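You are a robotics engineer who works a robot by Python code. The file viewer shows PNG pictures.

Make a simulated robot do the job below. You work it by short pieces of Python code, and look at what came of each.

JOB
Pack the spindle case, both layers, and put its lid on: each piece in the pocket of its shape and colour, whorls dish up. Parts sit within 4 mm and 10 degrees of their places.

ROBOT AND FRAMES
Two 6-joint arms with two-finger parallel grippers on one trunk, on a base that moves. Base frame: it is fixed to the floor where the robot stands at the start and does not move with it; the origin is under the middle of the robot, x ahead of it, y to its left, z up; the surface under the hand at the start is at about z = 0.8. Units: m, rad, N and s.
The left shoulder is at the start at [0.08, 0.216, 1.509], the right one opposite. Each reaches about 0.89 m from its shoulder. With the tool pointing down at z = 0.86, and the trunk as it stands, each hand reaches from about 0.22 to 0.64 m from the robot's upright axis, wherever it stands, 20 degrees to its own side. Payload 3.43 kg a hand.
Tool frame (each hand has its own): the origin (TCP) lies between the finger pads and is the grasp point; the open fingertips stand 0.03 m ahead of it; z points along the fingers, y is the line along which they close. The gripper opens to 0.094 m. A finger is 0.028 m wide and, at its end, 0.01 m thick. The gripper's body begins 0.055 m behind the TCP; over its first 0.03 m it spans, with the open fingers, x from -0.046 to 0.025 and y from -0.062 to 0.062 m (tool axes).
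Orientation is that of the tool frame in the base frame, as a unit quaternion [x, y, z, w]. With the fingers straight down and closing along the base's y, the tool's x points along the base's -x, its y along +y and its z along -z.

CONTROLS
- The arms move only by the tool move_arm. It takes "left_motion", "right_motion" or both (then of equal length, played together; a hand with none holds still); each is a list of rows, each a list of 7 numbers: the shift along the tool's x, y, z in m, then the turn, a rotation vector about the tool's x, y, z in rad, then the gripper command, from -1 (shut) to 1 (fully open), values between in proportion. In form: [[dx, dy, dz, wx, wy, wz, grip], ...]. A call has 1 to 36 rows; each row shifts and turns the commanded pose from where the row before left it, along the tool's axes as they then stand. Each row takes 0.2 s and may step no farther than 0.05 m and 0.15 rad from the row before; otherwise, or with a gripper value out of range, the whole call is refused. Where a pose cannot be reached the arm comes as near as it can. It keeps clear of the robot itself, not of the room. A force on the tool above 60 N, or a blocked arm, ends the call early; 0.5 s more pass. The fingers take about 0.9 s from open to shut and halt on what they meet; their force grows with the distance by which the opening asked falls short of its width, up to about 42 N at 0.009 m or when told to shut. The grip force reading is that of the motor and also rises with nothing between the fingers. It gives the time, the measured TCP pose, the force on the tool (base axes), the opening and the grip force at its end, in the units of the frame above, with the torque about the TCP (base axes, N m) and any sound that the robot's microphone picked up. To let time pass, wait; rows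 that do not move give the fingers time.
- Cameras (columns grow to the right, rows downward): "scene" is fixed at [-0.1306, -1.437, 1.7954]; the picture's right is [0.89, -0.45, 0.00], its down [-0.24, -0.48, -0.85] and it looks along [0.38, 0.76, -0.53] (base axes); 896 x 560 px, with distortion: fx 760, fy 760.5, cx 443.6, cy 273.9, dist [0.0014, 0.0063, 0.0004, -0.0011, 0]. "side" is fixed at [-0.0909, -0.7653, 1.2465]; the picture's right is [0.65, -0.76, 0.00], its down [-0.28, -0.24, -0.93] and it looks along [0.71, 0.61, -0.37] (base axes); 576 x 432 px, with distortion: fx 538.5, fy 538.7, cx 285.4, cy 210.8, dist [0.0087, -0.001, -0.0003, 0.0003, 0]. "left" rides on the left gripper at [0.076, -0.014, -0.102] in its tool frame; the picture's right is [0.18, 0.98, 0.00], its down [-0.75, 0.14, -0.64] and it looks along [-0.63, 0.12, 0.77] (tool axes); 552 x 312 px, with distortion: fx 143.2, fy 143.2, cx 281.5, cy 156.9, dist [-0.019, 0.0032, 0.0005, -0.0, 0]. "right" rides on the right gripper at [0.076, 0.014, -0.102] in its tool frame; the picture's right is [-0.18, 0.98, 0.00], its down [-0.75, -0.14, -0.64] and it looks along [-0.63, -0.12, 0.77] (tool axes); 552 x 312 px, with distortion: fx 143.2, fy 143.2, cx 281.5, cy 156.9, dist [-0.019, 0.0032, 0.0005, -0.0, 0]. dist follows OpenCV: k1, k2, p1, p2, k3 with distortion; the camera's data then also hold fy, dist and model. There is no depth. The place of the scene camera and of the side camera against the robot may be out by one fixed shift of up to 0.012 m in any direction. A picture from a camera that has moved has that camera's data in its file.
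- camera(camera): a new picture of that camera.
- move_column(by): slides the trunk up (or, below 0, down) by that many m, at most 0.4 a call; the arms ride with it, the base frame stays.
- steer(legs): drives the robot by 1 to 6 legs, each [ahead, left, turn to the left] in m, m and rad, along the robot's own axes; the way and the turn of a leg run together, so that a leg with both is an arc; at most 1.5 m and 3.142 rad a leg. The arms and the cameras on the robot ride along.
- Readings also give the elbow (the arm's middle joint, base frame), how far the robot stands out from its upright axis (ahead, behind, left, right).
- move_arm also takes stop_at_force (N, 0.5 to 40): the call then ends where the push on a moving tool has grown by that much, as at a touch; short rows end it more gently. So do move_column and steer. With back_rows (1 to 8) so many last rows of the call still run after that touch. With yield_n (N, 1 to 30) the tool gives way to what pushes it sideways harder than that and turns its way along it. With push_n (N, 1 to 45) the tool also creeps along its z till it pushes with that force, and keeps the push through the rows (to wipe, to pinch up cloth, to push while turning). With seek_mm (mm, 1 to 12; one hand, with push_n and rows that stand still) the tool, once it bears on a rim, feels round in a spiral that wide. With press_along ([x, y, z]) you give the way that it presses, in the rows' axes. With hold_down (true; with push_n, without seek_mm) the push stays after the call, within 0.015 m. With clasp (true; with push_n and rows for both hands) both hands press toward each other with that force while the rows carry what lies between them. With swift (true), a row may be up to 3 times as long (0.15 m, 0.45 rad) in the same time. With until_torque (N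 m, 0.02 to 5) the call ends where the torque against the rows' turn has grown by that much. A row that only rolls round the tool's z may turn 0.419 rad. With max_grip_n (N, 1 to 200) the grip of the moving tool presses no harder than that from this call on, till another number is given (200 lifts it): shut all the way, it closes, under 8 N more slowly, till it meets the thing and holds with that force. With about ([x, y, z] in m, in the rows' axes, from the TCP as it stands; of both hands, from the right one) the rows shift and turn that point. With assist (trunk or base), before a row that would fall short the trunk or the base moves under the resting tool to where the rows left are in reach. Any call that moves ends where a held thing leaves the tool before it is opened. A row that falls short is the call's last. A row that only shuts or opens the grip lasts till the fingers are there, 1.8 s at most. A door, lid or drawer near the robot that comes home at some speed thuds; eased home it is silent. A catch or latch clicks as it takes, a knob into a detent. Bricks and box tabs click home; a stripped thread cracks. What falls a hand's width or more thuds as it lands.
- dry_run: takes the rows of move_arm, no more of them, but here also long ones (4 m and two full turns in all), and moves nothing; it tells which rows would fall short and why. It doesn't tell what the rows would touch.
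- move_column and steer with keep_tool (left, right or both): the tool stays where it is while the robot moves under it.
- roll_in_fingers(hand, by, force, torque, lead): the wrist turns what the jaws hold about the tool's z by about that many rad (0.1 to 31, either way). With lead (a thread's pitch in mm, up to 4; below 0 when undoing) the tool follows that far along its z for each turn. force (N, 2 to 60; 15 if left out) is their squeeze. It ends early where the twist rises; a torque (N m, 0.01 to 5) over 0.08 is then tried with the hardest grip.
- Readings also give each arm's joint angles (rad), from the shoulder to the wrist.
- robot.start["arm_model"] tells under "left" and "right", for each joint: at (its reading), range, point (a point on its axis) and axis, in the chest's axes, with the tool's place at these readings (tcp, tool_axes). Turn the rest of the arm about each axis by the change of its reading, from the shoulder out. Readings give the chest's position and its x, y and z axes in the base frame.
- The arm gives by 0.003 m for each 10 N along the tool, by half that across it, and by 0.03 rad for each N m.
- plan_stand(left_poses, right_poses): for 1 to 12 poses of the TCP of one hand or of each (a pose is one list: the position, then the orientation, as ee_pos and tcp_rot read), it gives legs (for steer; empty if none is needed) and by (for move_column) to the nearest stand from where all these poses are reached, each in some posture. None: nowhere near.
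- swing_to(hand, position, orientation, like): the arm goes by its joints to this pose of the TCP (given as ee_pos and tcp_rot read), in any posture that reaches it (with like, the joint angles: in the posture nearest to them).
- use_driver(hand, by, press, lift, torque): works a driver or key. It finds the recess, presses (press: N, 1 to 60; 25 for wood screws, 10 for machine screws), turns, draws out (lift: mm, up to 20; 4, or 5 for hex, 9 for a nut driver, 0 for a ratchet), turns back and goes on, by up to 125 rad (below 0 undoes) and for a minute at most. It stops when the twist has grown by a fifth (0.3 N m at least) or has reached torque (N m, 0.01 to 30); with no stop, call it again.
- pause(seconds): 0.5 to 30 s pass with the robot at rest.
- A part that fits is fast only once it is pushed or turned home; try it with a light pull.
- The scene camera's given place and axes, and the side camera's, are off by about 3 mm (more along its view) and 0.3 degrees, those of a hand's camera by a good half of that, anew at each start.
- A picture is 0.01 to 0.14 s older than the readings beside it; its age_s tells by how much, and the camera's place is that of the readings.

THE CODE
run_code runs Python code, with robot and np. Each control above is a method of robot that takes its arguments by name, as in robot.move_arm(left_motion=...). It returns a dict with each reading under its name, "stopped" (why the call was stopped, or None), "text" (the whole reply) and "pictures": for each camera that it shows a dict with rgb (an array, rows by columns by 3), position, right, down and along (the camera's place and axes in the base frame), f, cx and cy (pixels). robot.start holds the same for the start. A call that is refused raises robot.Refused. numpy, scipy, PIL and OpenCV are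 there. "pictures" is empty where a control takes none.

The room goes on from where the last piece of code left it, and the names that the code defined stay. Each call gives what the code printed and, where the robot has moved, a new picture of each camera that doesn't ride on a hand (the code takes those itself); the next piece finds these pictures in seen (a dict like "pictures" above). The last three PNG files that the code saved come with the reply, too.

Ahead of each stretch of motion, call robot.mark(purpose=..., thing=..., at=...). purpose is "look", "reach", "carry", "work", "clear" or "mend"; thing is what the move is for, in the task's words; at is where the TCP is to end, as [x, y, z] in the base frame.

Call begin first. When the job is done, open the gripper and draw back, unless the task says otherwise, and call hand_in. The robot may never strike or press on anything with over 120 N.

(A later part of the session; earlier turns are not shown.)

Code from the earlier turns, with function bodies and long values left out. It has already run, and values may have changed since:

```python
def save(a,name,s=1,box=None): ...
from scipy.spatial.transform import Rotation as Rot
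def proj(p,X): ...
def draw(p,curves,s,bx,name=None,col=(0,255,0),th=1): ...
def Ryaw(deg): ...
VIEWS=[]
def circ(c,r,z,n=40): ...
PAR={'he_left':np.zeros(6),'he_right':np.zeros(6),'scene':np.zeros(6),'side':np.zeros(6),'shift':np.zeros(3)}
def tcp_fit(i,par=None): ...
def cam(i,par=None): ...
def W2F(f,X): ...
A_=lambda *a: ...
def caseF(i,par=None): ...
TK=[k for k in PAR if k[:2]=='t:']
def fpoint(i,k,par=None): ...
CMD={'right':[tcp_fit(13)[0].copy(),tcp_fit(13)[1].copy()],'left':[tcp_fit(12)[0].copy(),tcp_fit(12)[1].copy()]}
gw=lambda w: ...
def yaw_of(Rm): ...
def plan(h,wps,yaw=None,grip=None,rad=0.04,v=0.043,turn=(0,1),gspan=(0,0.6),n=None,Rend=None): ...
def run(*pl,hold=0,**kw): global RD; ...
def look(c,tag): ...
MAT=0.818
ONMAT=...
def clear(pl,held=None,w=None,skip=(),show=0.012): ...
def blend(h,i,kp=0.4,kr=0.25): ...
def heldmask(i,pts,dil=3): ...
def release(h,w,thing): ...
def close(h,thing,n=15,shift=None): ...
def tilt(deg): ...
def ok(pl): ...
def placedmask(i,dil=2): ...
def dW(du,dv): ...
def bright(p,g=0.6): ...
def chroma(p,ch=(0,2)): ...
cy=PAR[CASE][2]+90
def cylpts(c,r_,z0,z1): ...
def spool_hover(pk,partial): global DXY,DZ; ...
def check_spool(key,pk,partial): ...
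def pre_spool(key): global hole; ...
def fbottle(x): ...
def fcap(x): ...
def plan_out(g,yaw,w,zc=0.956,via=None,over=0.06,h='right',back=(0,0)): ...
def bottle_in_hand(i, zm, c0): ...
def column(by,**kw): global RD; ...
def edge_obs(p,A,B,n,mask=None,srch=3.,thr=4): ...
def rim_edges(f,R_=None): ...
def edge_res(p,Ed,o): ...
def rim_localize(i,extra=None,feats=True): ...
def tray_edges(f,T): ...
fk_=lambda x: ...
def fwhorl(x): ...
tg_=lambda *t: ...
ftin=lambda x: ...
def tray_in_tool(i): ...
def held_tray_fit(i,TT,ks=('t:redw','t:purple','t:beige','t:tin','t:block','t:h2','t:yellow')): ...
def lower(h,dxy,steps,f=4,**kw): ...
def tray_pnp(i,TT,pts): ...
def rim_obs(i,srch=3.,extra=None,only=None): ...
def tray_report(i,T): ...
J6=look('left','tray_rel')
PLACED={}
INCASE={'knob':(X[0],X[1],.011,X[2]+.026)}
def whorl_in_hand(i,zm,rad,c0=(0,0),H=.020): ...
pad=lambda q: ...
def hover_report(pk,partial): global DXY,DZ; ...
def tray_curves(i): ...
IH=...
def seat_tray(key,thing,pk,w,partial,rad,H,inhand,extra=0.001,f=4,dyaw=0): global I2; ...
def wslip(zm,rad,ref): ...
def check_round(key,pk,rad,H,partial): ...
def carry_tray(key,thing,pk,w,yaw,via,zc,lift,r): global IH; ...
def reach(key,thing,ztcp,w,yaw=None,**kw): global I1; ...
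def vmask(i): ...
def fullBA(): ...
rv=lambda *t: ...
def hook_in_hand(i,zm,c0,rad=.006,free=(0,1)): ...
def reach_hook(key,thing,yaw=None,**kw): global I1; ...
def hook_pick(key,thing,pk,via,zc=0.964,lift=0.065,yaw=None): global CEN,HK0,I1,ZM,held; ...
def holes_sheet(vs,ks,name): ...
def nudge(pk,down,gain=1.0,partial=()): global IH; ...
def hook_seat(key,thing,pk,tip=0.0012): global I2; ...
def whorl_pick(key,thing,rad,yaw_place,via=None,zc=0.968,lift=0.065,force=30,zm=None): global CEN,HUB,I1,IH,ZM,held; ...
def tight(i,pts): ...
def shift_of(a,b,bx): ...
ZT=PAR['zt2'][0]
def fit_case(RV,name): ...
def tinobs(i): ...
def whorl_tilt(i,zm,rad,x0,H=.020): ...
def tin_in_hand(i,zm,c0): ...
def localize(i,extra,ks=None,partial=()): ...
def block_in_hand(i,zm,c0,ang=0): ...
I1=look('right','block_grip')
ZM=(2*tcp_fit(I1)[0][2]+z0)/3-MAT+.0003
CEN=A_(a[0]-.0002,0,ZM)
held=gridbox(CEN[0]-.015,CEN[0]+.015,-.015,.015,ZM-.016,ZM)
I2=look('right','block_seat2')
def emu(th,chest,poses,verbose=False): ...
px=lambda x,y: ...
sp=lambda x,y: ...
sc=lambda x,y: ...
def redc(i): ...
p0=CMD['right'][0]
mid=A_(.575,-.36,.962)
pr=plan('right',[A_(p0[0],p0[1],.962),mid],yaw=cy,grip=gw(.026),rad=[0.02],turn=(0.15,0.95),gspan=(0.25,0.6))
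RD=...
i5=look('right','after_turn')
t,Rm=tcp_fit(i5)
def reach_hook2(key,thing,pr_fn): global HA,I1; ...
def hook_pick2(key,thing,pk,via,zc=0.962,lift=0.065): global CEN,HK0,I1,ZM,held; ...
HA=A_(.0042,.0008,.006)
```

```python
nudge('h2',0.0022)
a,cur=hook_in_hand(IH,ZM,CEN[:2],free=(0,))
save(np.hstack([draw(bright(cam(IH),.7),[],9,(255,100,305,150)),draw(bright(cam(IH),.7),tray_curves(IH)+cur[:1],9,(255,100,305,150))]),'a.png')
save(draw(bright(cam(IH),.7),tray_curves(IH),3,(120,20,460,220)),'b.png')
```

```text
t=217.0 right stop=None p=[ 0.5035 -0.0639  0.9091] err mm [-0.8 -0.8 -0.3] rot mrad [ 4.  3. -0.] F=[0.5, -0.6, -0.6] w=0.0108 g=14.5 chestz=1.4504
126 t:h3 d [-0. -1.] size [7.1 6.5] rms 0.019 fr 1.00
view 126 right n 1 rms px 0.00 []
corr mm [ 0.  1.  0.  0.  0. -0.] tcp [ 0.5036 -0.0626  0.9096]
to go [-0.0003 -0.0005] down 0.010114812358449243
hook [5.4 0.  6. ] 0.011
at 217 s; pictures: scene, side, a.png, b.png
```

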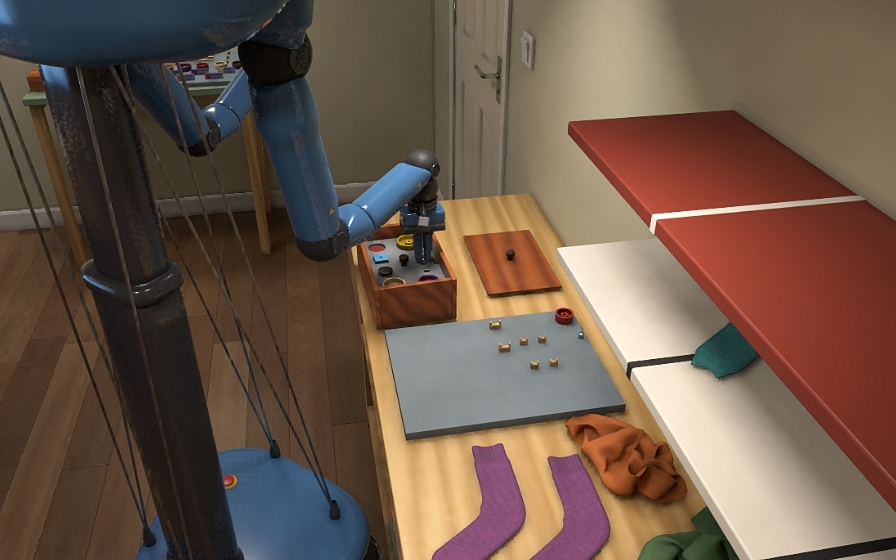

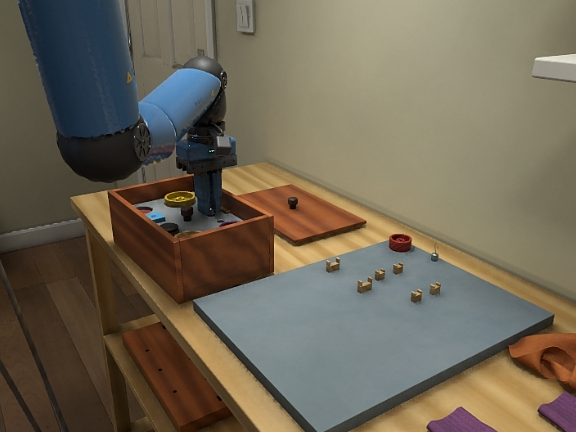

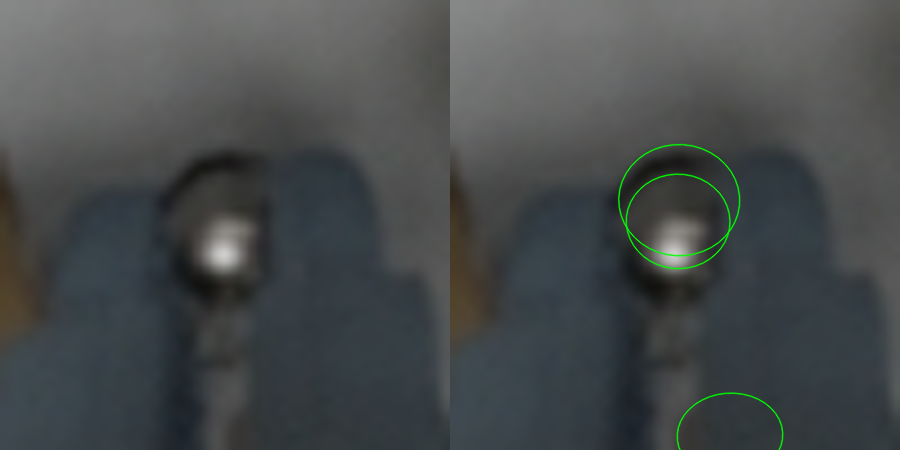

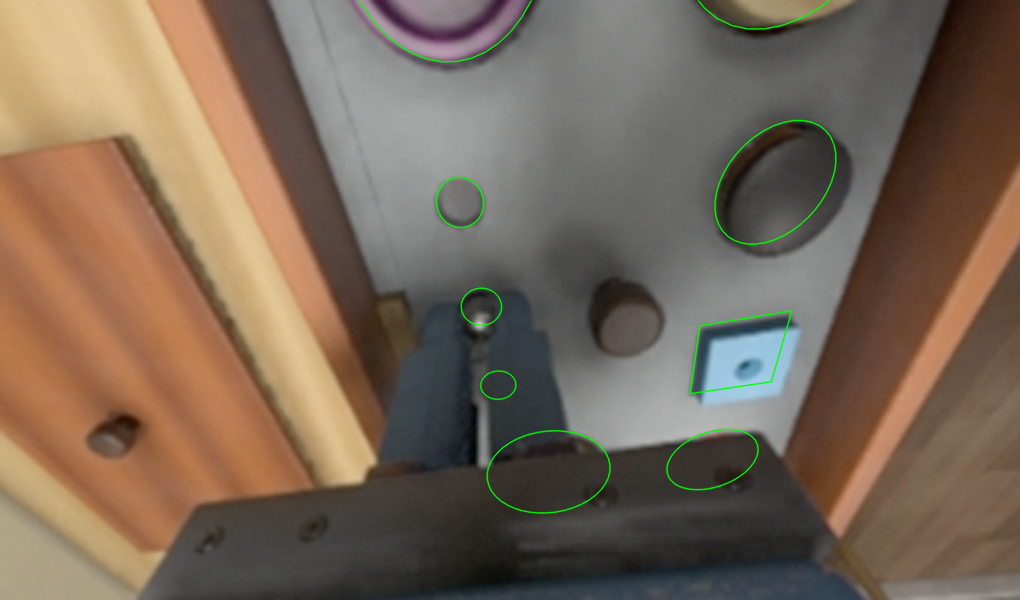

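```python
print(hook_seat('hook2','second hook','h2',tip=0.0008))
```

```text
t=218.4 right stop=stopped in row 4 (right hand): the force on the tool changed by as much as was asked; the commanded pose now lies on the row's line, as far along as the tool got p=[ 0.5025 -0.0635  0.9067] err mm [-1.3  0.1  3.7] rot mrad [ 4.  3. -0.] F=[-1.2, 0.5, -1.1] w=0.0108 g=14.6 chestz=1.4504
127 t:h3 d [-1.2 -0.2] size [7.1 6.5] rms 0.019 fr 1.00
view 127 right n 1 rms px 0.00 []
corr mm [ 1.2  0.2  0.  -0.  -0.   0. ] tcp [ 0.5038 -0.0631  0.907 ]
bottom under tray top -0.001032878181676744 off [0.0006 0.    ]
False
at 218 s; pictures: scene, side, a.png
```

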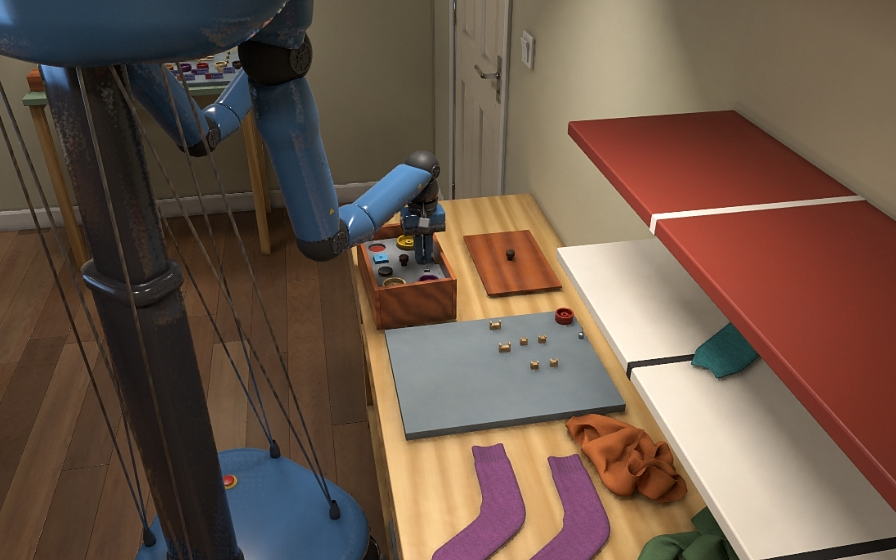

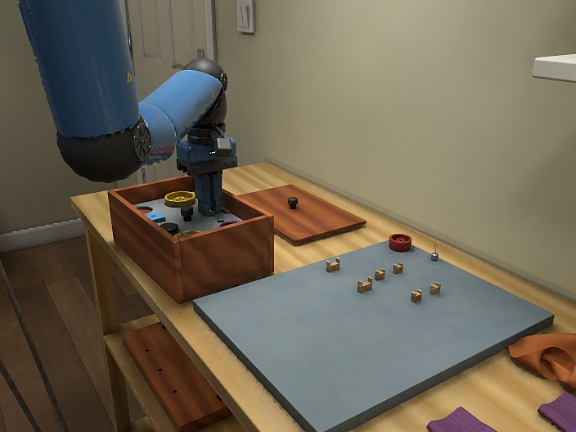

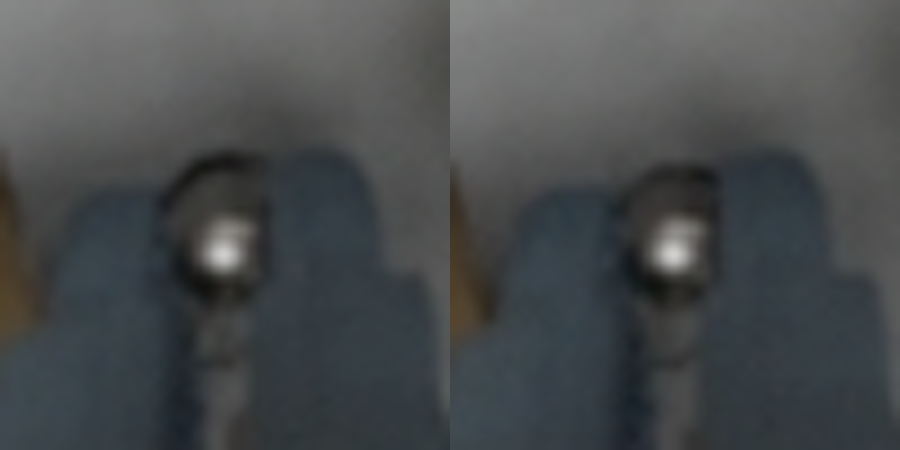

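```python
a,cur=hook_in_hand(I2,ZM,CEN[:2],free=(0,))
def ctr(p,lo,hi,box,s):
    im=p['rgb'][box[1]:box[3],box[0]:box[2]].astype(float); im=np.clip((im-lo)/(hi-lo),0,1)*255
    q=dict(p); full=p['rgb'].copy(); full[box[1]:box[3],box[0]:box[2]]=im.astype(np.uint8); q['rgb']=full; return q
bx=(268,112,294,138)
print(cam(I2)['rgb'][115:130,272:290].mean(2).astype(int))
save(np.hstack([draw(ctr(cam(I2),10,80,bx,1),q,20,bx) for q in([],tray_curves(I2)+cur[:1])]),'a.png')
print(RD['right_torque'],RD['right_contact_force'])
```

```text
hook [6.9 0.  6. ] 0.016
[[ 54  54  53  52  52  52  51  49  47  45  43  41  41  40  39  39  40  43]
 [ 51  50  50  49  48  50  49  49  47  44  41  39  37  37  37  36  36  35]
 [ 48  45  45  47  46  46  45  45  44  39  38  37  35  32  31  30  29  29]
 [ 45  43  43  42  42  35  28  26  27  23  21  24  27  28  28  27  27  26]
 [ 44  38  40  36  28  21  19  18  18  14  10  10  17  27  27  28  27  27]
 [ 37  35  31  27  23  21  23  23  21  18  17  15  16  27  29  30  28  28]
 [ 29  27  22  22  22  27  28  26  25  22  19  20  21  29  30  29  29  29]
 [ 24  21  17  23  26  27  29  26  25  21  19  20  18  27  30  31  30  30]
 [ 22  17  18  26  27  28  30  33  31  23  19  17  16  29  31  32  30  31]
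 [ 24  23  23  27  29  32  45  63  66  55  41  24  18  29  33  32  31  33]
 [ 26  27  29  27  29  41  66  96 103  88  68  38  23  30  34  33  32  34]
 [ 24  23  26  24  31  50  82 111 109  82  57  33  22  29  33  34  34  34]
 [ 26  23  19  18  32  63 115 161 148  96  51  29  22  31  35  35  34  34]
 [ 30  24  14  13  30  66 128 182 169 107  55  29  22  29  34  35  36  32]
 [ 31  22  12   9  22  43  82 121 115  73  42  32  22  30  34  35  34  31]]
[-0.02, 0.02, -0.01] [-1.2, 0.5, -1.1]
at 218 s; pictures: a.png
```

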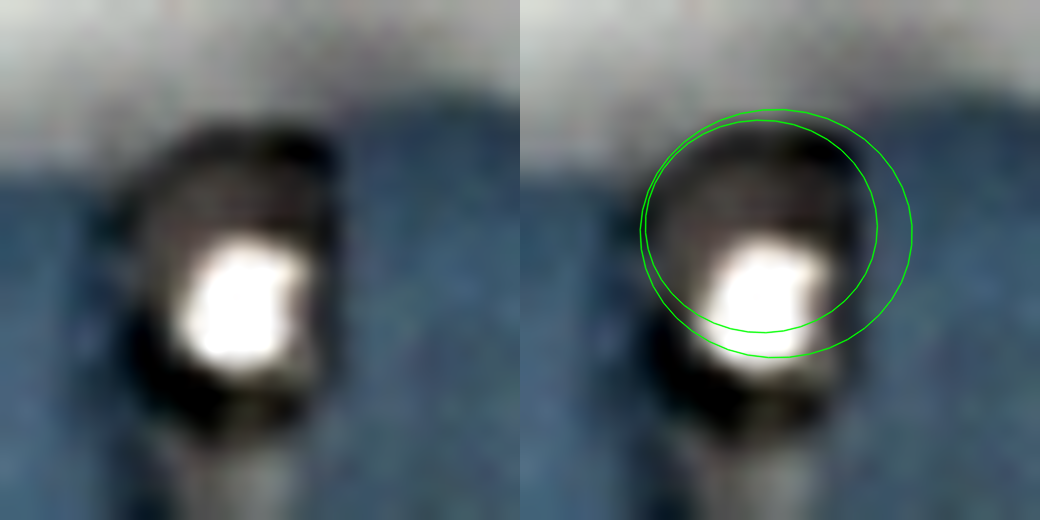

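```python
t,Rm=tcp_fit(I2); dz=t[2]-0.03-ZT-0.0008; print(dz)
r=lower('right',dW(-0.0008,0.0)[:2],[0.0002,0.0006,0.001,0.001,dz-0.0028],f=3)
I2=look('right','hook2_seat2'); localize(I2,heldmask(I2,held,2)|placedmask(I2),ks=TK)
t,Rm=tcp_fit(I2); X=t+Rm@CEN; Pw=fpoint(I2,'t:h2'); print('bottom under tray top',ZT-X[2],'off',W2F(caseF(I2),X)-W2F(caseF(I2),Pw))
save(np.hstack([draw(ctr(cam(j),10,80,(262,108,300,146),1),[],14,(262,108,300,146)) for j in(I2-1,I2)]),'a.png')
```

```text
0.00389730237710031
t=220.2 right stop=stopped in row 5 (right hand): the force on the tool changed by as much as was asked; the commanded pose now lies on the row's line, as far along as the tool got p=[ 0.5034 -0.0632  0.905 ] err mm [ 0.4 -0.3  1.9] rot mrad [ 4.  3. -0.] F=[-0.3, -0.7, 1.4] w=0.0108 g=15.0 chestz=1.4504
128 t:h3 d [-0.8 -0.5] size [7.1 6.5] rms 0.022 fr 1.00
view 128 right n 1 rms px 0.00 []
corr mm [ 0.8  0.5  0.   0.  -0.   0. ] tcp [ 0.5036 -0.0628  0.9049]
bottom under tray top 0.0010909720565140946 off [0.0004 0.0003]
at 220 s; pictures: scene, side, a.png
```

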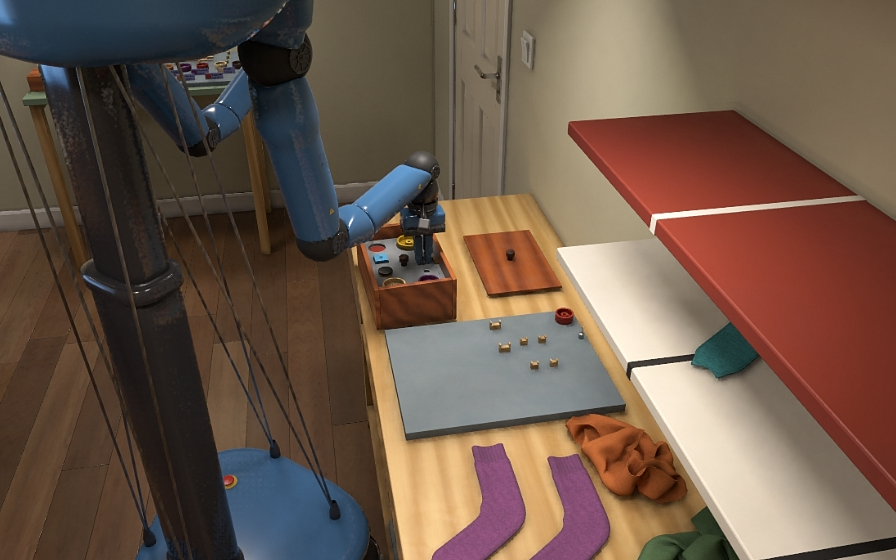

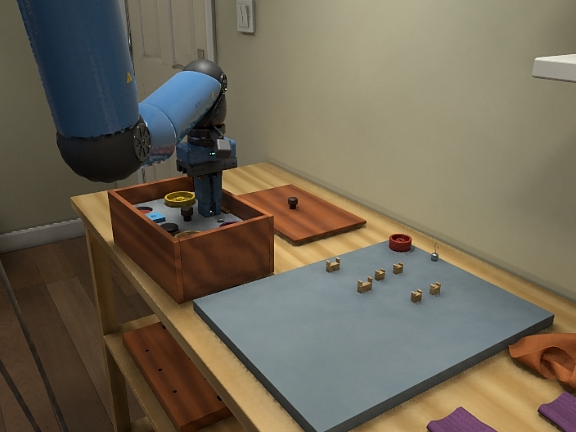

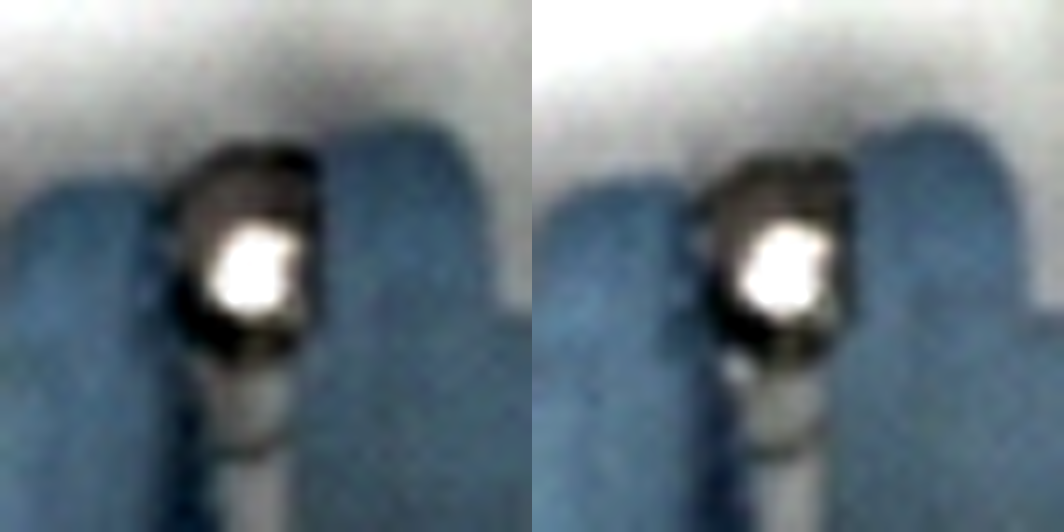

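```python
r=lower('right',dW(-0.0009,-0.0001)[:2],[-0.0003,0.0003,0.0007,0.0007,0.0006],f=3.5)
I2=look('right','hook2_seat3'); localize(I2,heldmask(I2,held,2)|placedmask(I2),ks=TK)
t,Rm=tcp_fit(I2); X=t+Rm@CEN; Pw=fpoint(I2,'t:h2'); print('bottom under tray top',ZT-X[2],'off',W2F(caseF(I2),X)-W2F(caseF(I2),Pw))
save(np.hstack([draw(ctr(cam(j),10,80,(262,108,300,146),1),[],12,(262,108,300,146)) for j in(I2-2,I2-1,I2)]),'a.png')
```

```text
t=221.9 right stop=stopped in row 5 (right hand): the force on the tool changed by as much as was asked; the commanded pose now lies on the row's line, as far along as the tool got p=[ 0.5019 -0.0627  0.9057] err mm [-0.6  0.4  2.7] rot mrad [ 4.  3. -0.] F=[-0.1, 1.3, 1.2] w=0.0108 g=14.6 chestz=1.4504
129 t:h3 d [-0.5 -0.1] size [7.1 6.5] rms 0.026 fr 1.00
view 129 right n 1 rms px 0.00 []
corr mm [ 0.5  0.1  0.  -0.  -0.   0. ] tcp [ 0.5023 -0.0624  0.9052]
bottom under tray top 0.0007200354332134173 off [-0.001   0.0004]
at 222 s; pictures: scene, side, a.png
```

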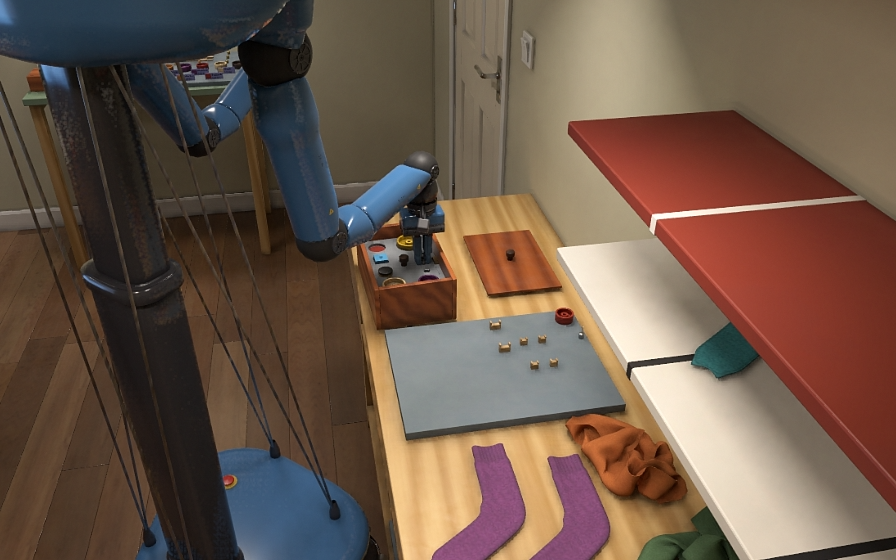

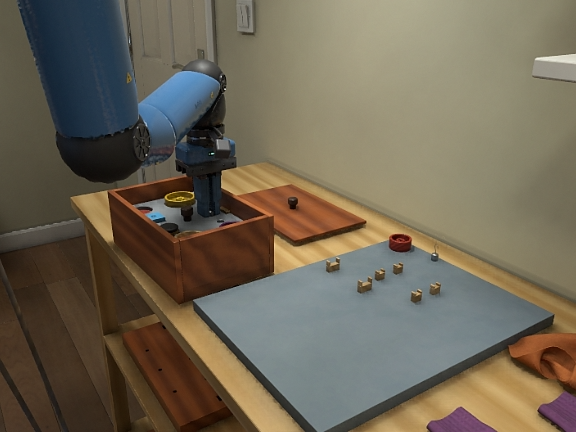

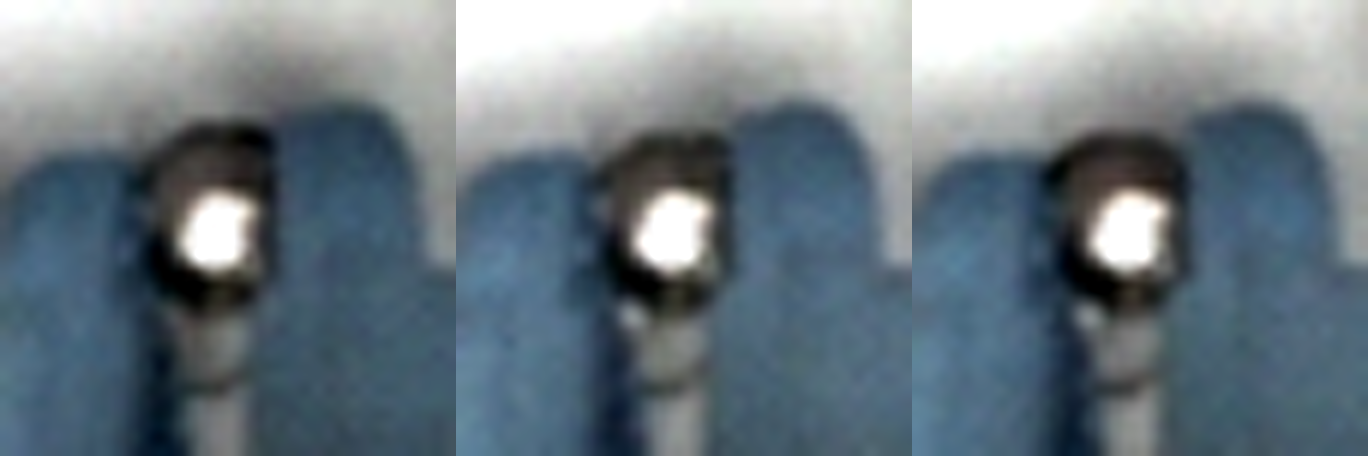

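```python
Rm=CMD['right'][1]; d=A_(*dW(0.0009,-0.0007)[:2],0)
rows=[[*map(float,Rm.T@d*f),0.,0.,0.,-1.] for f in(.4,.3,.3,0,0,0)]
r=robot.move_arm(right_motion=rows,push_n=2.5); RD=r; print(r['text'][:900])
I2=look('right','hook2_seat4'); localize(I2,heldmask(I2,held,2)|placedmask(I2),ks=TK)
t,Rm=tcp_fit(I2); X=t+Rm@CEN; Pw=fpoint(I2,'t:h2'); print('bottom under tray top',ZT-X[2],'off',W2F(caseF(I2),X)-W2F(caseF(I2),Pw))
CMD['right'][0]=t.copy()
save(np.hstack([draw(ctr(cam(j),10,80,(262,108,300,146),1),[],12,(262,108,300,146)) for j in(I2-2,I2-1,I2)]),'a.png')
```

```text
time_s: 223.3
left_ee_pos: [0.3247, 0.4672, 1.0245]
left_tcp_rot: [-0.126, 0.992, 0.002, -0.001]
left_contact_force: [0.5, -1.2, 1.1]
left_mean force: [0.41, -0.13, 0.12]
left_torque: [0.03, -0.01, 0.0]
left_width: 0.0364
left_grip_force: 0.0
left_joint angles: [0.206, 0.471, 0.0, 1.484, -0.005, -1.955, -0.485]
left_elbow: [0.0965, 0.2601, 1.1462]
right_ee_pos: [0.503, -0.0637, 0.905]
right_tcp_rot: [-0.625, 0.781, 0.003, 0.0]
right_contact_force: [-0.1, -1.0, 2.6]
right_mean force: [-1.64, 0.2, 2.28]
right_torque: [-0.06, 0.0, -0.01]
right_width: 0.0108
right_grip_force: 15.1
right_joint angles: [0.035, 0.065, 0.0, 1.682, 0.005, -1.745, -0.855]
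right_elbow: [0.2248, -0.2181, 1.0906]
right joints allow a turn about the tool's z of: [3.84, -2.094]
trunk travel left (down, up): [-0.782, 0.058]
robot x, y, heading: [-0.0074, -0.1043, 0.533]
stands out: [0.624, 0.373, 0.373, 0.38]
chest posi
130 t:h3 d [-0.8 -0.8] size [7.1 6.5] rms 0.021 fr 1.00
view 130 right n 1 rms px 0.00 []
corr mm [ 0.8  0.8  0.   0.  -0.   0. ] tcp [ 0.5031 -0.0628  0.9052]
bottom under tray top 0.0007402204152570091 off [-0.0001  0.0002]
at 223 s; pictures: scene, side, a.png
```

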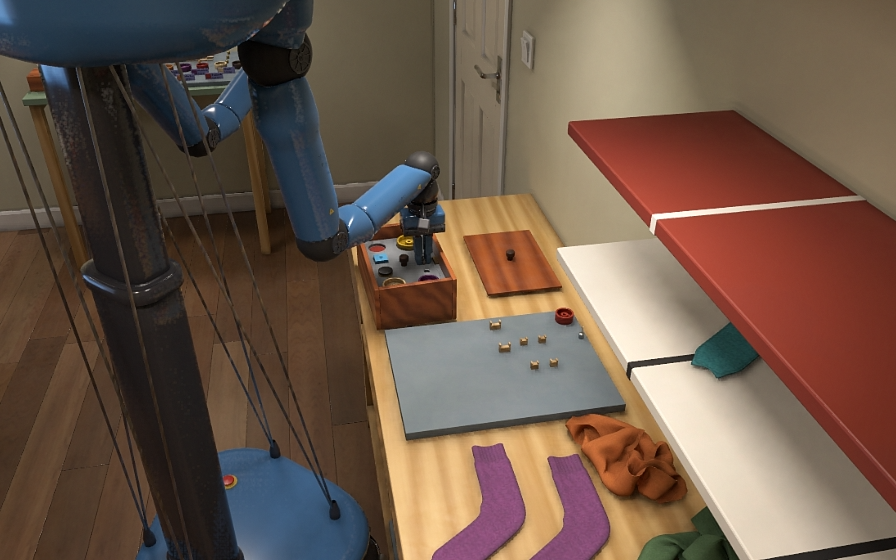

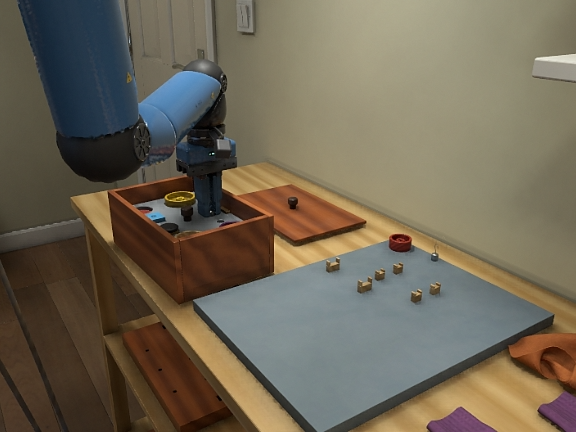

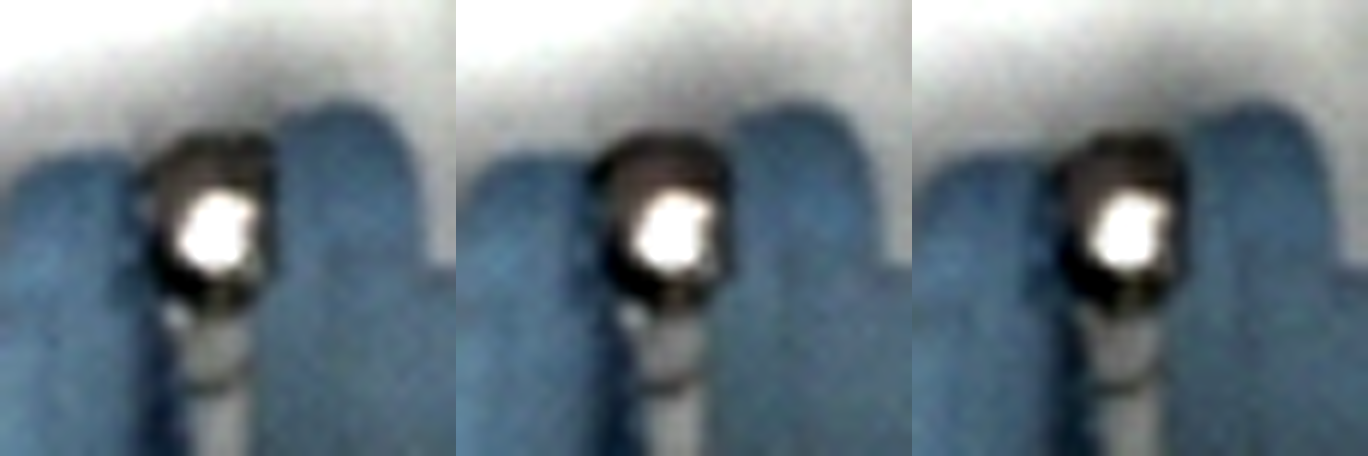

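```python
hv=[(k,VIEWS[k].get('tag')) for k in range(len(VIEWS)) if 'hook1' in str(VIEWS[k].get('tag')) or VIEWS[k].get('tag')=='nudge']; print(hv)
bx=(264,108,298,142)
ims=[]
for k,tg in hv:
    if k>=120 or VIEWS[k]['cam']!='right': continue
    t,Rm=tcp_fit(k); P_=fpoint(k,'t:h1'); c=Rm.T@(P_-t); print(k,tg,t,'hole in tool',c)
    ims.append(draw(ctr(cam(k),10,90,bx,1),[],7,bx))
save(np.hstack(ims),'a.png')
ims=[]
for k in range(125,131):
    t,Rm=tcp_fit(k); P_=fpoint(k,'t:h2'); c=Rm.T@(P_-t); print(k,t,'hole in tool',c)
    ims.append(draw(ctr(cam(k),10,90,bx,1),[],7,bx))
save(np.hstack(ims),'b.png')
P3=fpoint(130,'t:h3'); u=proj(cam(130),P3)[0].astype(int); b3=(u[0]-14,u[1]-14,u[0]+14,u[1]+14)
save(np.hstack([draw(ctr(cam(130),30,130,b3,1),q,18,b3) for q in([],[circ(P3,.007,ZT),circ(P3,.007,ZT-.0065)])]),'c.png')
print([ (k,PAR[k]) for k in PAR if k in('t:h1','t:h2','t:h3')])
```

```text
[(86, 'hook1_pre'), (87, 'hook1_grip'), (88, 'hook1_hover'), (89, 'nudge'), (90, 'hook1_seat'), (91, 'hook1_rel'), (126, 'nudge')]
86 hook1_pre [ 0.329  -0.3407  0.8542] hole in tool [-0.338  -0.1103 -0.0175]
87 hook1_grip [ 0.329  -0.3401  0.8529] hole in tool [-0.3384 -0.1077 -0.0189]
88 hook1_hover [ 0.5108 -0.0282  0.9125] hole in tool [ 0.0063 -0.0001  0.0402]
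89 nudge [ 0.5095 -0.0324  0.9092] hole in tool [ 0.002  -0.0004  0.0369]
90 hook1_seat [ 0.5097 -0.0334  0.9048] hole in tool [0.001  0.     0.0325]
91 hook1_rel [ 0.5087 -0.033   0.9045] hole in tool [ 0.0012 -0.001   0.0322]
125 [ 0.5011 -0.0629  0.9109] hole in tool [ 0.0054 -0.0021  0.0385]
126 [ 0.5036 -0.0626  0.9096] hole in tool [0.0062 0.0003 0.0373]
127 [ 0.5038 -0.0631  0.907 ] hole in tool [0.0058 0.0006 0.0347]
128 [ 0.5036 -0.0628  0.9049] hole in tool [0.0061 0.0004 0.0326]
129 [ 0.5023 -0.0624  0.9052] hole in tool [ 0.0061 -0.001   0.0329]
130 [ 0.5031 -0.0628  0.9052] hole in tool [ 0.0059 -0.0001  0.0329]
[('t:h1', array([0.049 , 0.0352])), ('t:h2', array([0.049 , 0.0002])), ('t:h3', array([ 0.0486, -0.0345]))]
at 223 s; pictures: a.png, b.png, c.png
```

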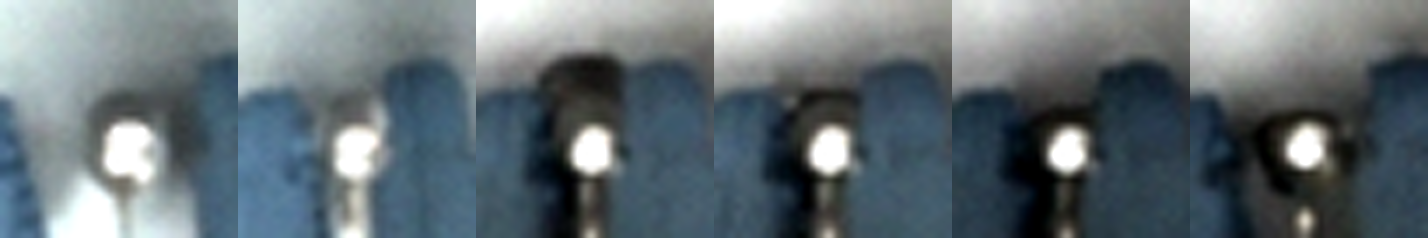

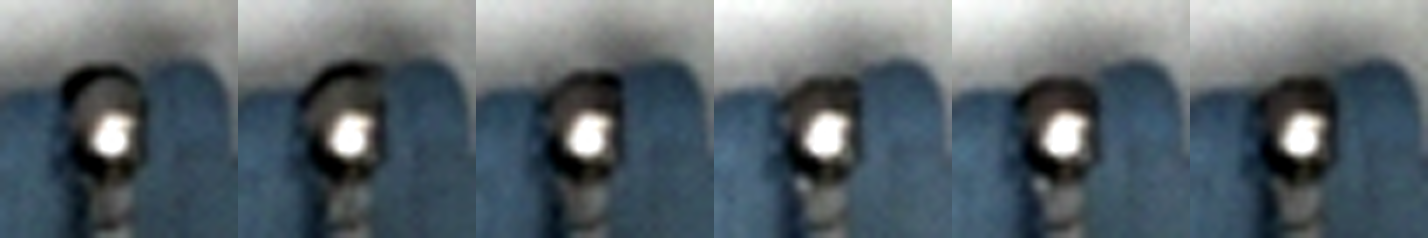

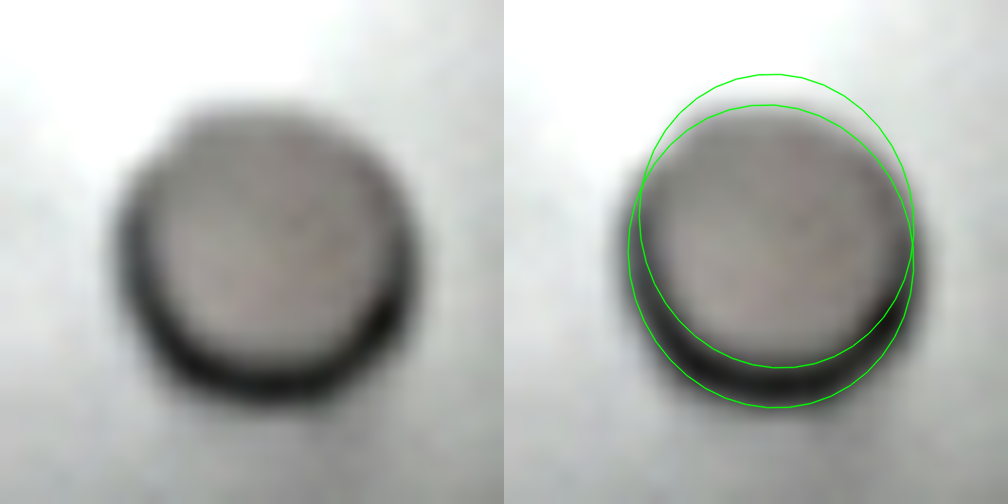

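```python
release('right',0.018,'second hook')
i=look('right','hook2_rel'); localize(i,heldmask(i,held,2)|placedmask(i),ks=TK); Pw=fpoint(i,'t:h2')
PLACED['hook2']=cylpts(W2F(caseF(i),Pw),.006,ZT,ZT+.022); INCASE['hook2']=(Pw[0],Pw[1],.006,ZT+.022)
bx=(258,104,304,150)
save(np.hstack([draw(ctr(cam(130),10,110,bx,1),[],9,bx),draw(ctr(cam(i),10,110,bx,1),[],9,bx),draw(ctr(cam(i),10,110,bx,1),[circ(Pw,.007,ZT),np.linspace(Pw,Pw+[0,0,.022],3)],9,bx)]),'a.png')
s_=look('side','hook2_rel'); save(draw(bright(cam(s_),.6),[],10,(165,170,255,240)),'b.png')
```

```text
t=224.5 right stop=None p=[ 0.5025 -0.0634  0.9049] err mm [-0.6 -0.6 -0.3] rot mrad [ 2.  1. -0.] F=[-2.2, -0.4, 3.8] w=0.0178 g=0.0 chestz=1.4498
131 t:h3 d [-0.4 -1.2] size [7.1 6.5] rms 0.027 fr 1.00
view 131 right n 1 rms px 0.00 []
corr mm [ 0.3  1.2  0.   0.  -0.   0. ] tcp [ 0.5023 -0.0624  0.9047]
at 225 s; pictures: scene, side, a.png, b.png
```

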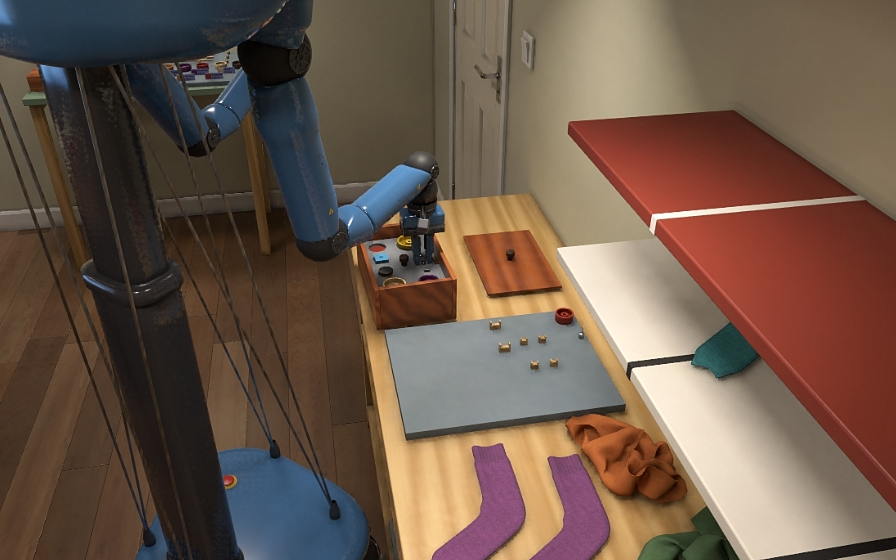

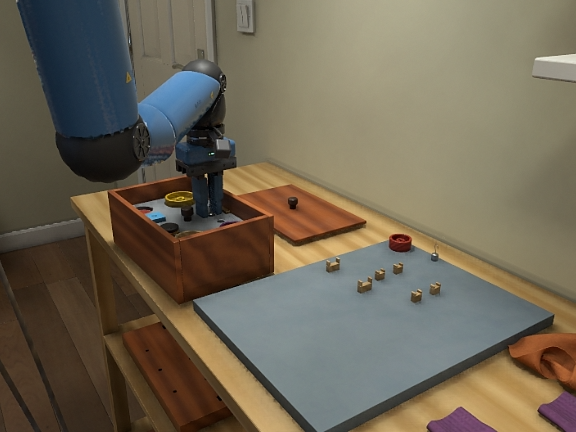

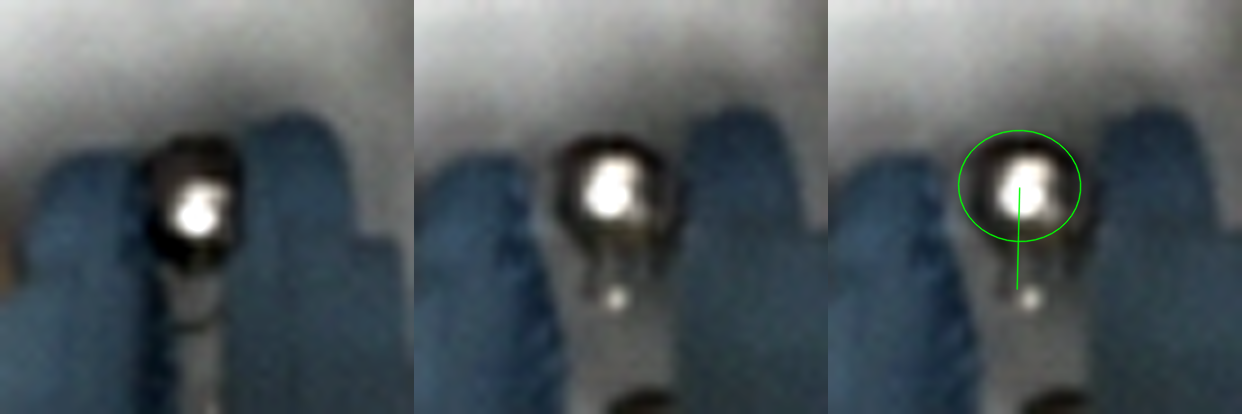

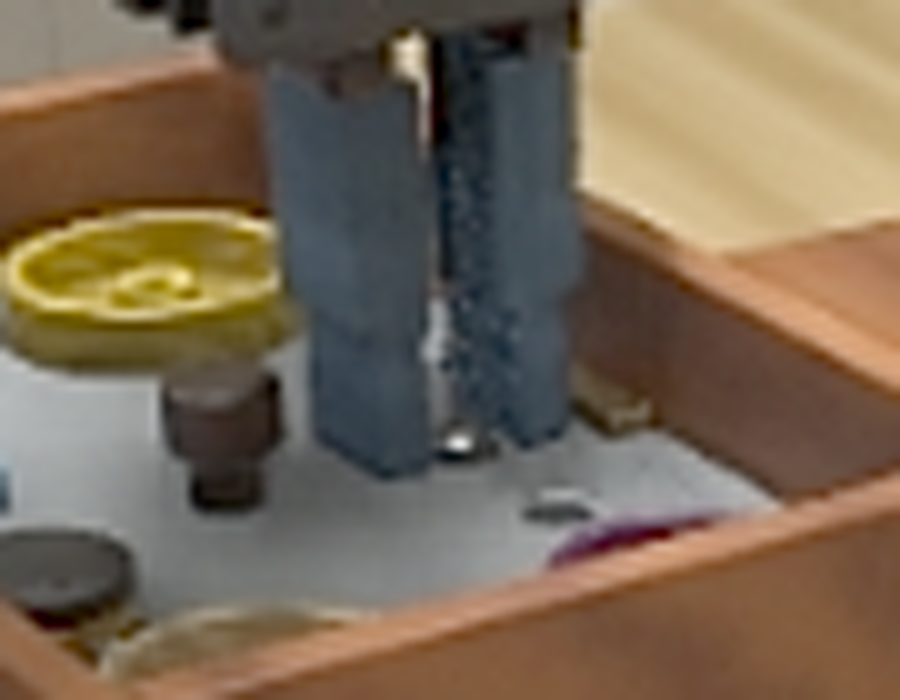

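```python
t,Rm=tcp_fit(i); CMD['right'][0]=A_(t[0],t[1],t[2]-0.0008)
print(reach_hook2('hook3','third hook',lambda g:plan_out(g,cy,0.026,zc=0.958,over=0.065)))
```

```text
rows 15 clearance mm: {'hand-farwall': (9.6, 0), 'hand-rib': (6.6, 0), 'hand-insert': (3.9, 0), 'hand-hook3': (7.0, 13), 'hand-knob': (10.2, 0), 'hand-hook1': (11.2, 0), 'hand-hook2': (2.1, 0)}
right hand would fall short: row 15 (row 15: the arm is stretched; short by 0.005 m and 0.0 rad; the last pose is in reach with the trunk moved by -0.1 m; with assist the robot looks for a place from which the rows are in reach)
None
at 225 s; pictures: scene, side
```

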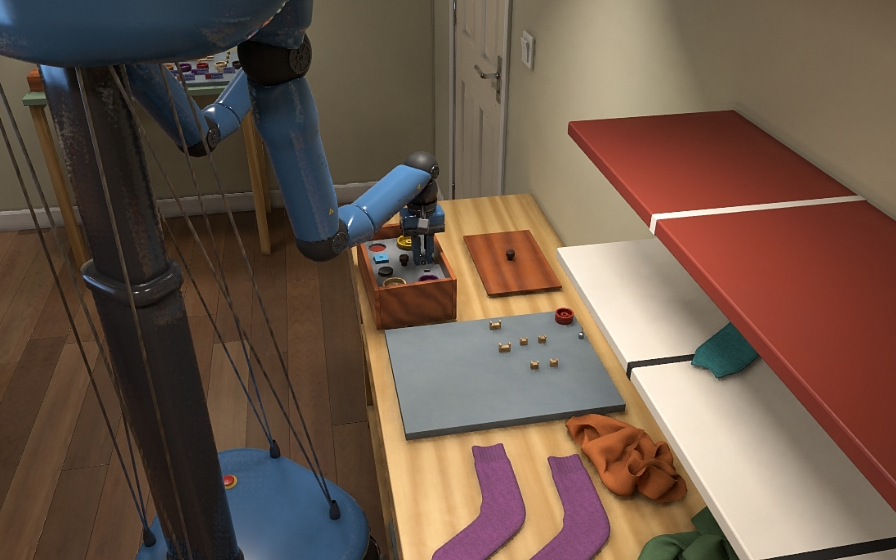

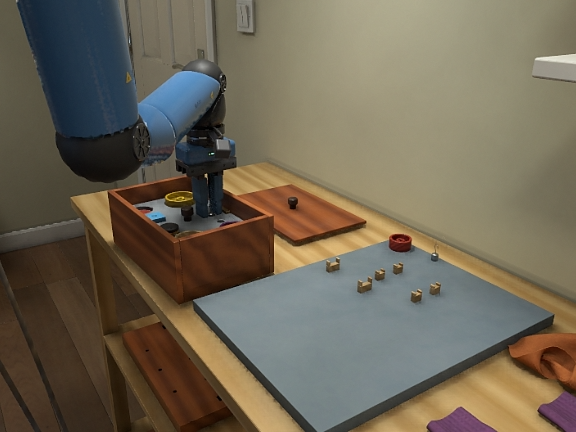

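```python
g=A_(*ONMAT['hook3'][:2],0.8535)-Ryaw(cy)@A_(.003,0,0)
pr=plan_out(g+[0,0,.02],cy,0.026,zc=0.958,over=0.05); clear(pr,show=0.008)
if ok(pr):
    robot.mark(purpose='reach',thing='third hook',at=g.round(4).tolist()); run(pr)
    Ia=look('right','hook3_above'); t,Rm=tcp_fit(Ia); c=Rm.T@(A_(*ONMAT['hook3'][:2],MAT)-t); print('expected',c); hook_in_hand(Ia,t[2]-MAT,c[:2])
    blend('right',Ia,.3,.2)
    column(-round(float(t[2]-0.8533),4))
    I1=look('right','hook3_pre'); blend('right',I1,.3,.2)
    t,Rm=tcp_fit(I1); c=Rm.T@(A_(*ONMAT['hook3'][:2],MAT)-t); print('expected',c,'yaw',yaw_of(Rm)); HA,cur=hook_in_hand(I1,t[2]-MAT,c[:2])
    save(np.hstack([draw(bright(cam(I1),.8),q,9,(255,100,305,150)) for q in ([],cur)]),'a.png')
    s_=look('side','hook3_pre'); save(draw(bright(cam(s_),.7),[],9,(130,175,255,245)),'b.png')
```

```text
rows 15 clearance mm: {'hand-rib': (6.6, 0), 'hand-insert': (3.8, 0), 'hand-hook3': (7.0, 14), 'hand-hook2': (2.1, 0)}
t=228.0 right stop=None p=[ 0.71   -0.4061  0.8731] err mm [ 1.1 -0.  -0.4] rot mrad [-2. -1.  6.] F=[-0.3, 1.2, -0.2] w=0.0257 g=0.0 chestz=1.4497
expected [0.0023 0.0011 0.0554]
hook [3.3 0.8 6. ] 0.021
column None [-0.0079, -0.1009, 1.4305] [0.7101, -0.4073, 0.8534] [0.3255, 0.4675, 1.0043] [-0.5, 0.5, -0.9]
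expected [0.0021 0.0009 0.0356] yaw 77.61786478478949
hook [ 2.  -0.8  6. ] 0.026
at 229 s; pictures: scene, side, a.png, b.png
```

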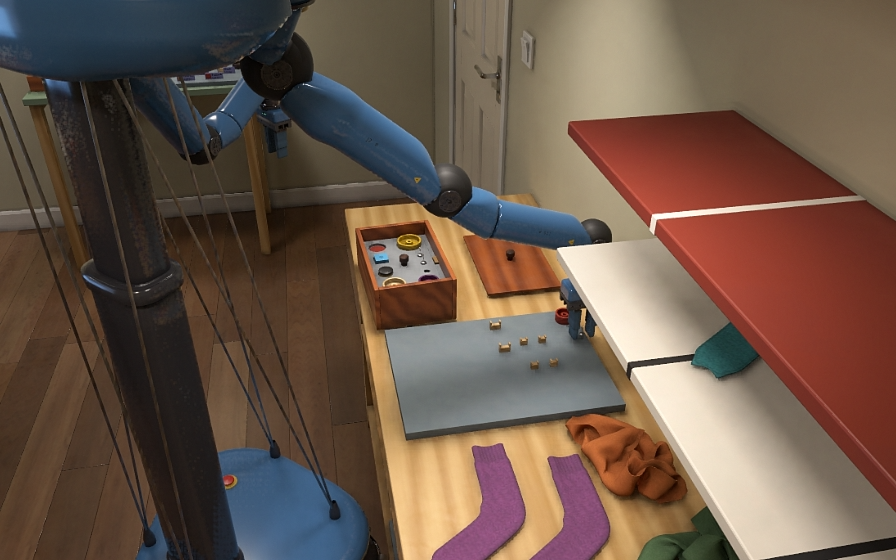

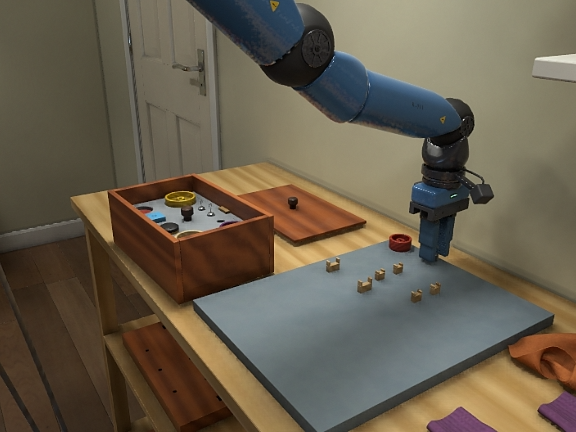

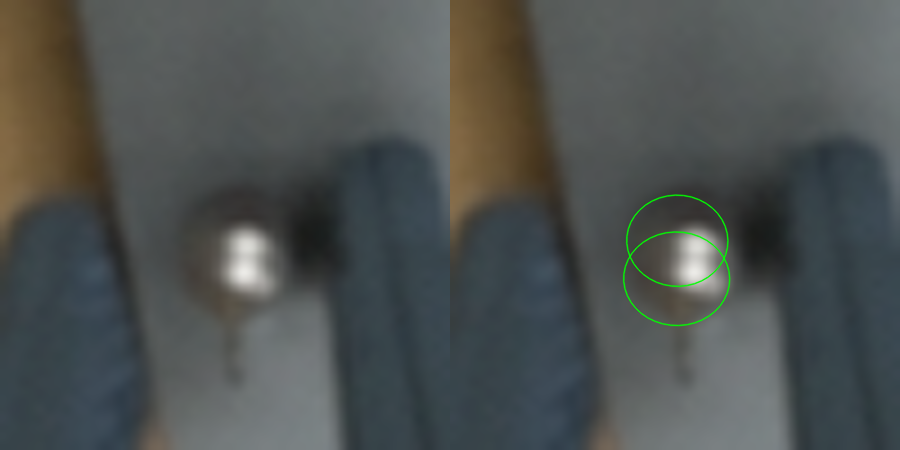

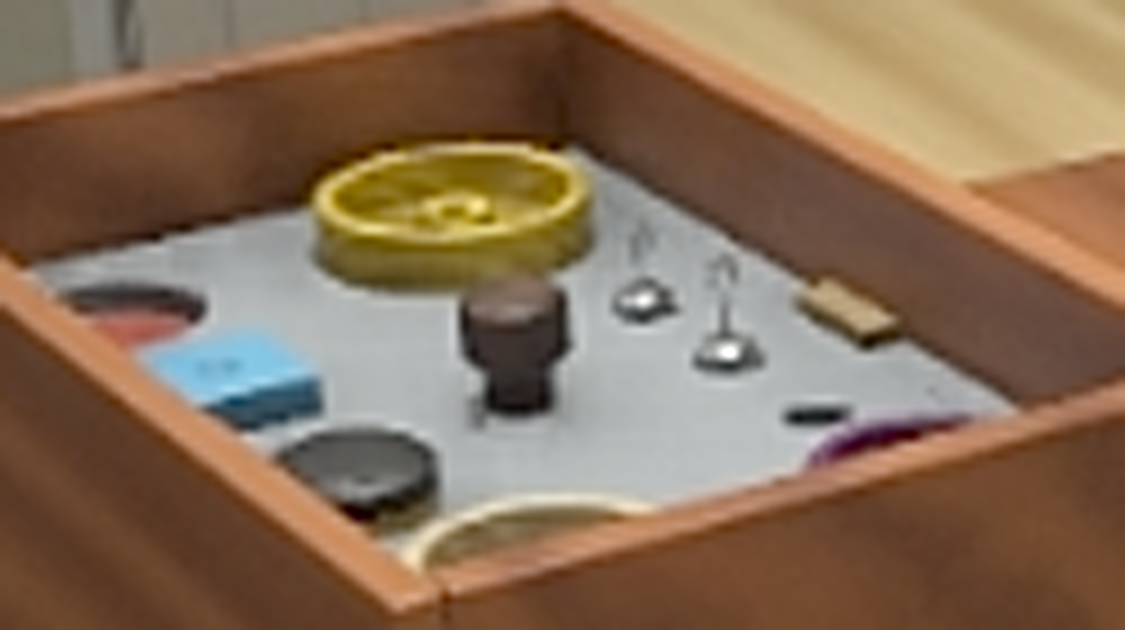

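```python
HA=A_(.0029,0.,.006)
print(hook_pick2('hook3','third hook','h3',(0.62,-0.265,0.956),zc=0.958))
```

```text
t=230.5 right stop=None p=[ 0.7108 -0.4079  0.8537] err mm [ 1.5 -1.3  0.3] rot mrad [-3.  2.  1.] F=[0.8, -0.2, -0.3] w=0.0112 g=16.4 chestz=1.4305
expected [0.0026 0.001  0.0356]
hook [2.9 0.  6. ] 0.013
rows 14 clearance mm: {'held-insert': (6.0, 13)}
t=233.8 right stop=None p=[ 0.4933 -0.0994  0.9136] err mm [-1.3  0.3 -0.3] rot mrad [-4.  2.  3.] F=[-0.6, -0.4, -0.4] w=0.0111 g=15.8 chestz=1.4305
corr mm [0. 0. 0. 0. 0. 0.] tcp [ 0.4935 -0.0997  0.9136]
to go [0.0011 0.0004] down 0.012169609678653215
hook [3.2 0.  6. ] 0.012
CEN [0.0027 0.     0.0356]
True
at 234 s; pictures: scene, side, a.png
```

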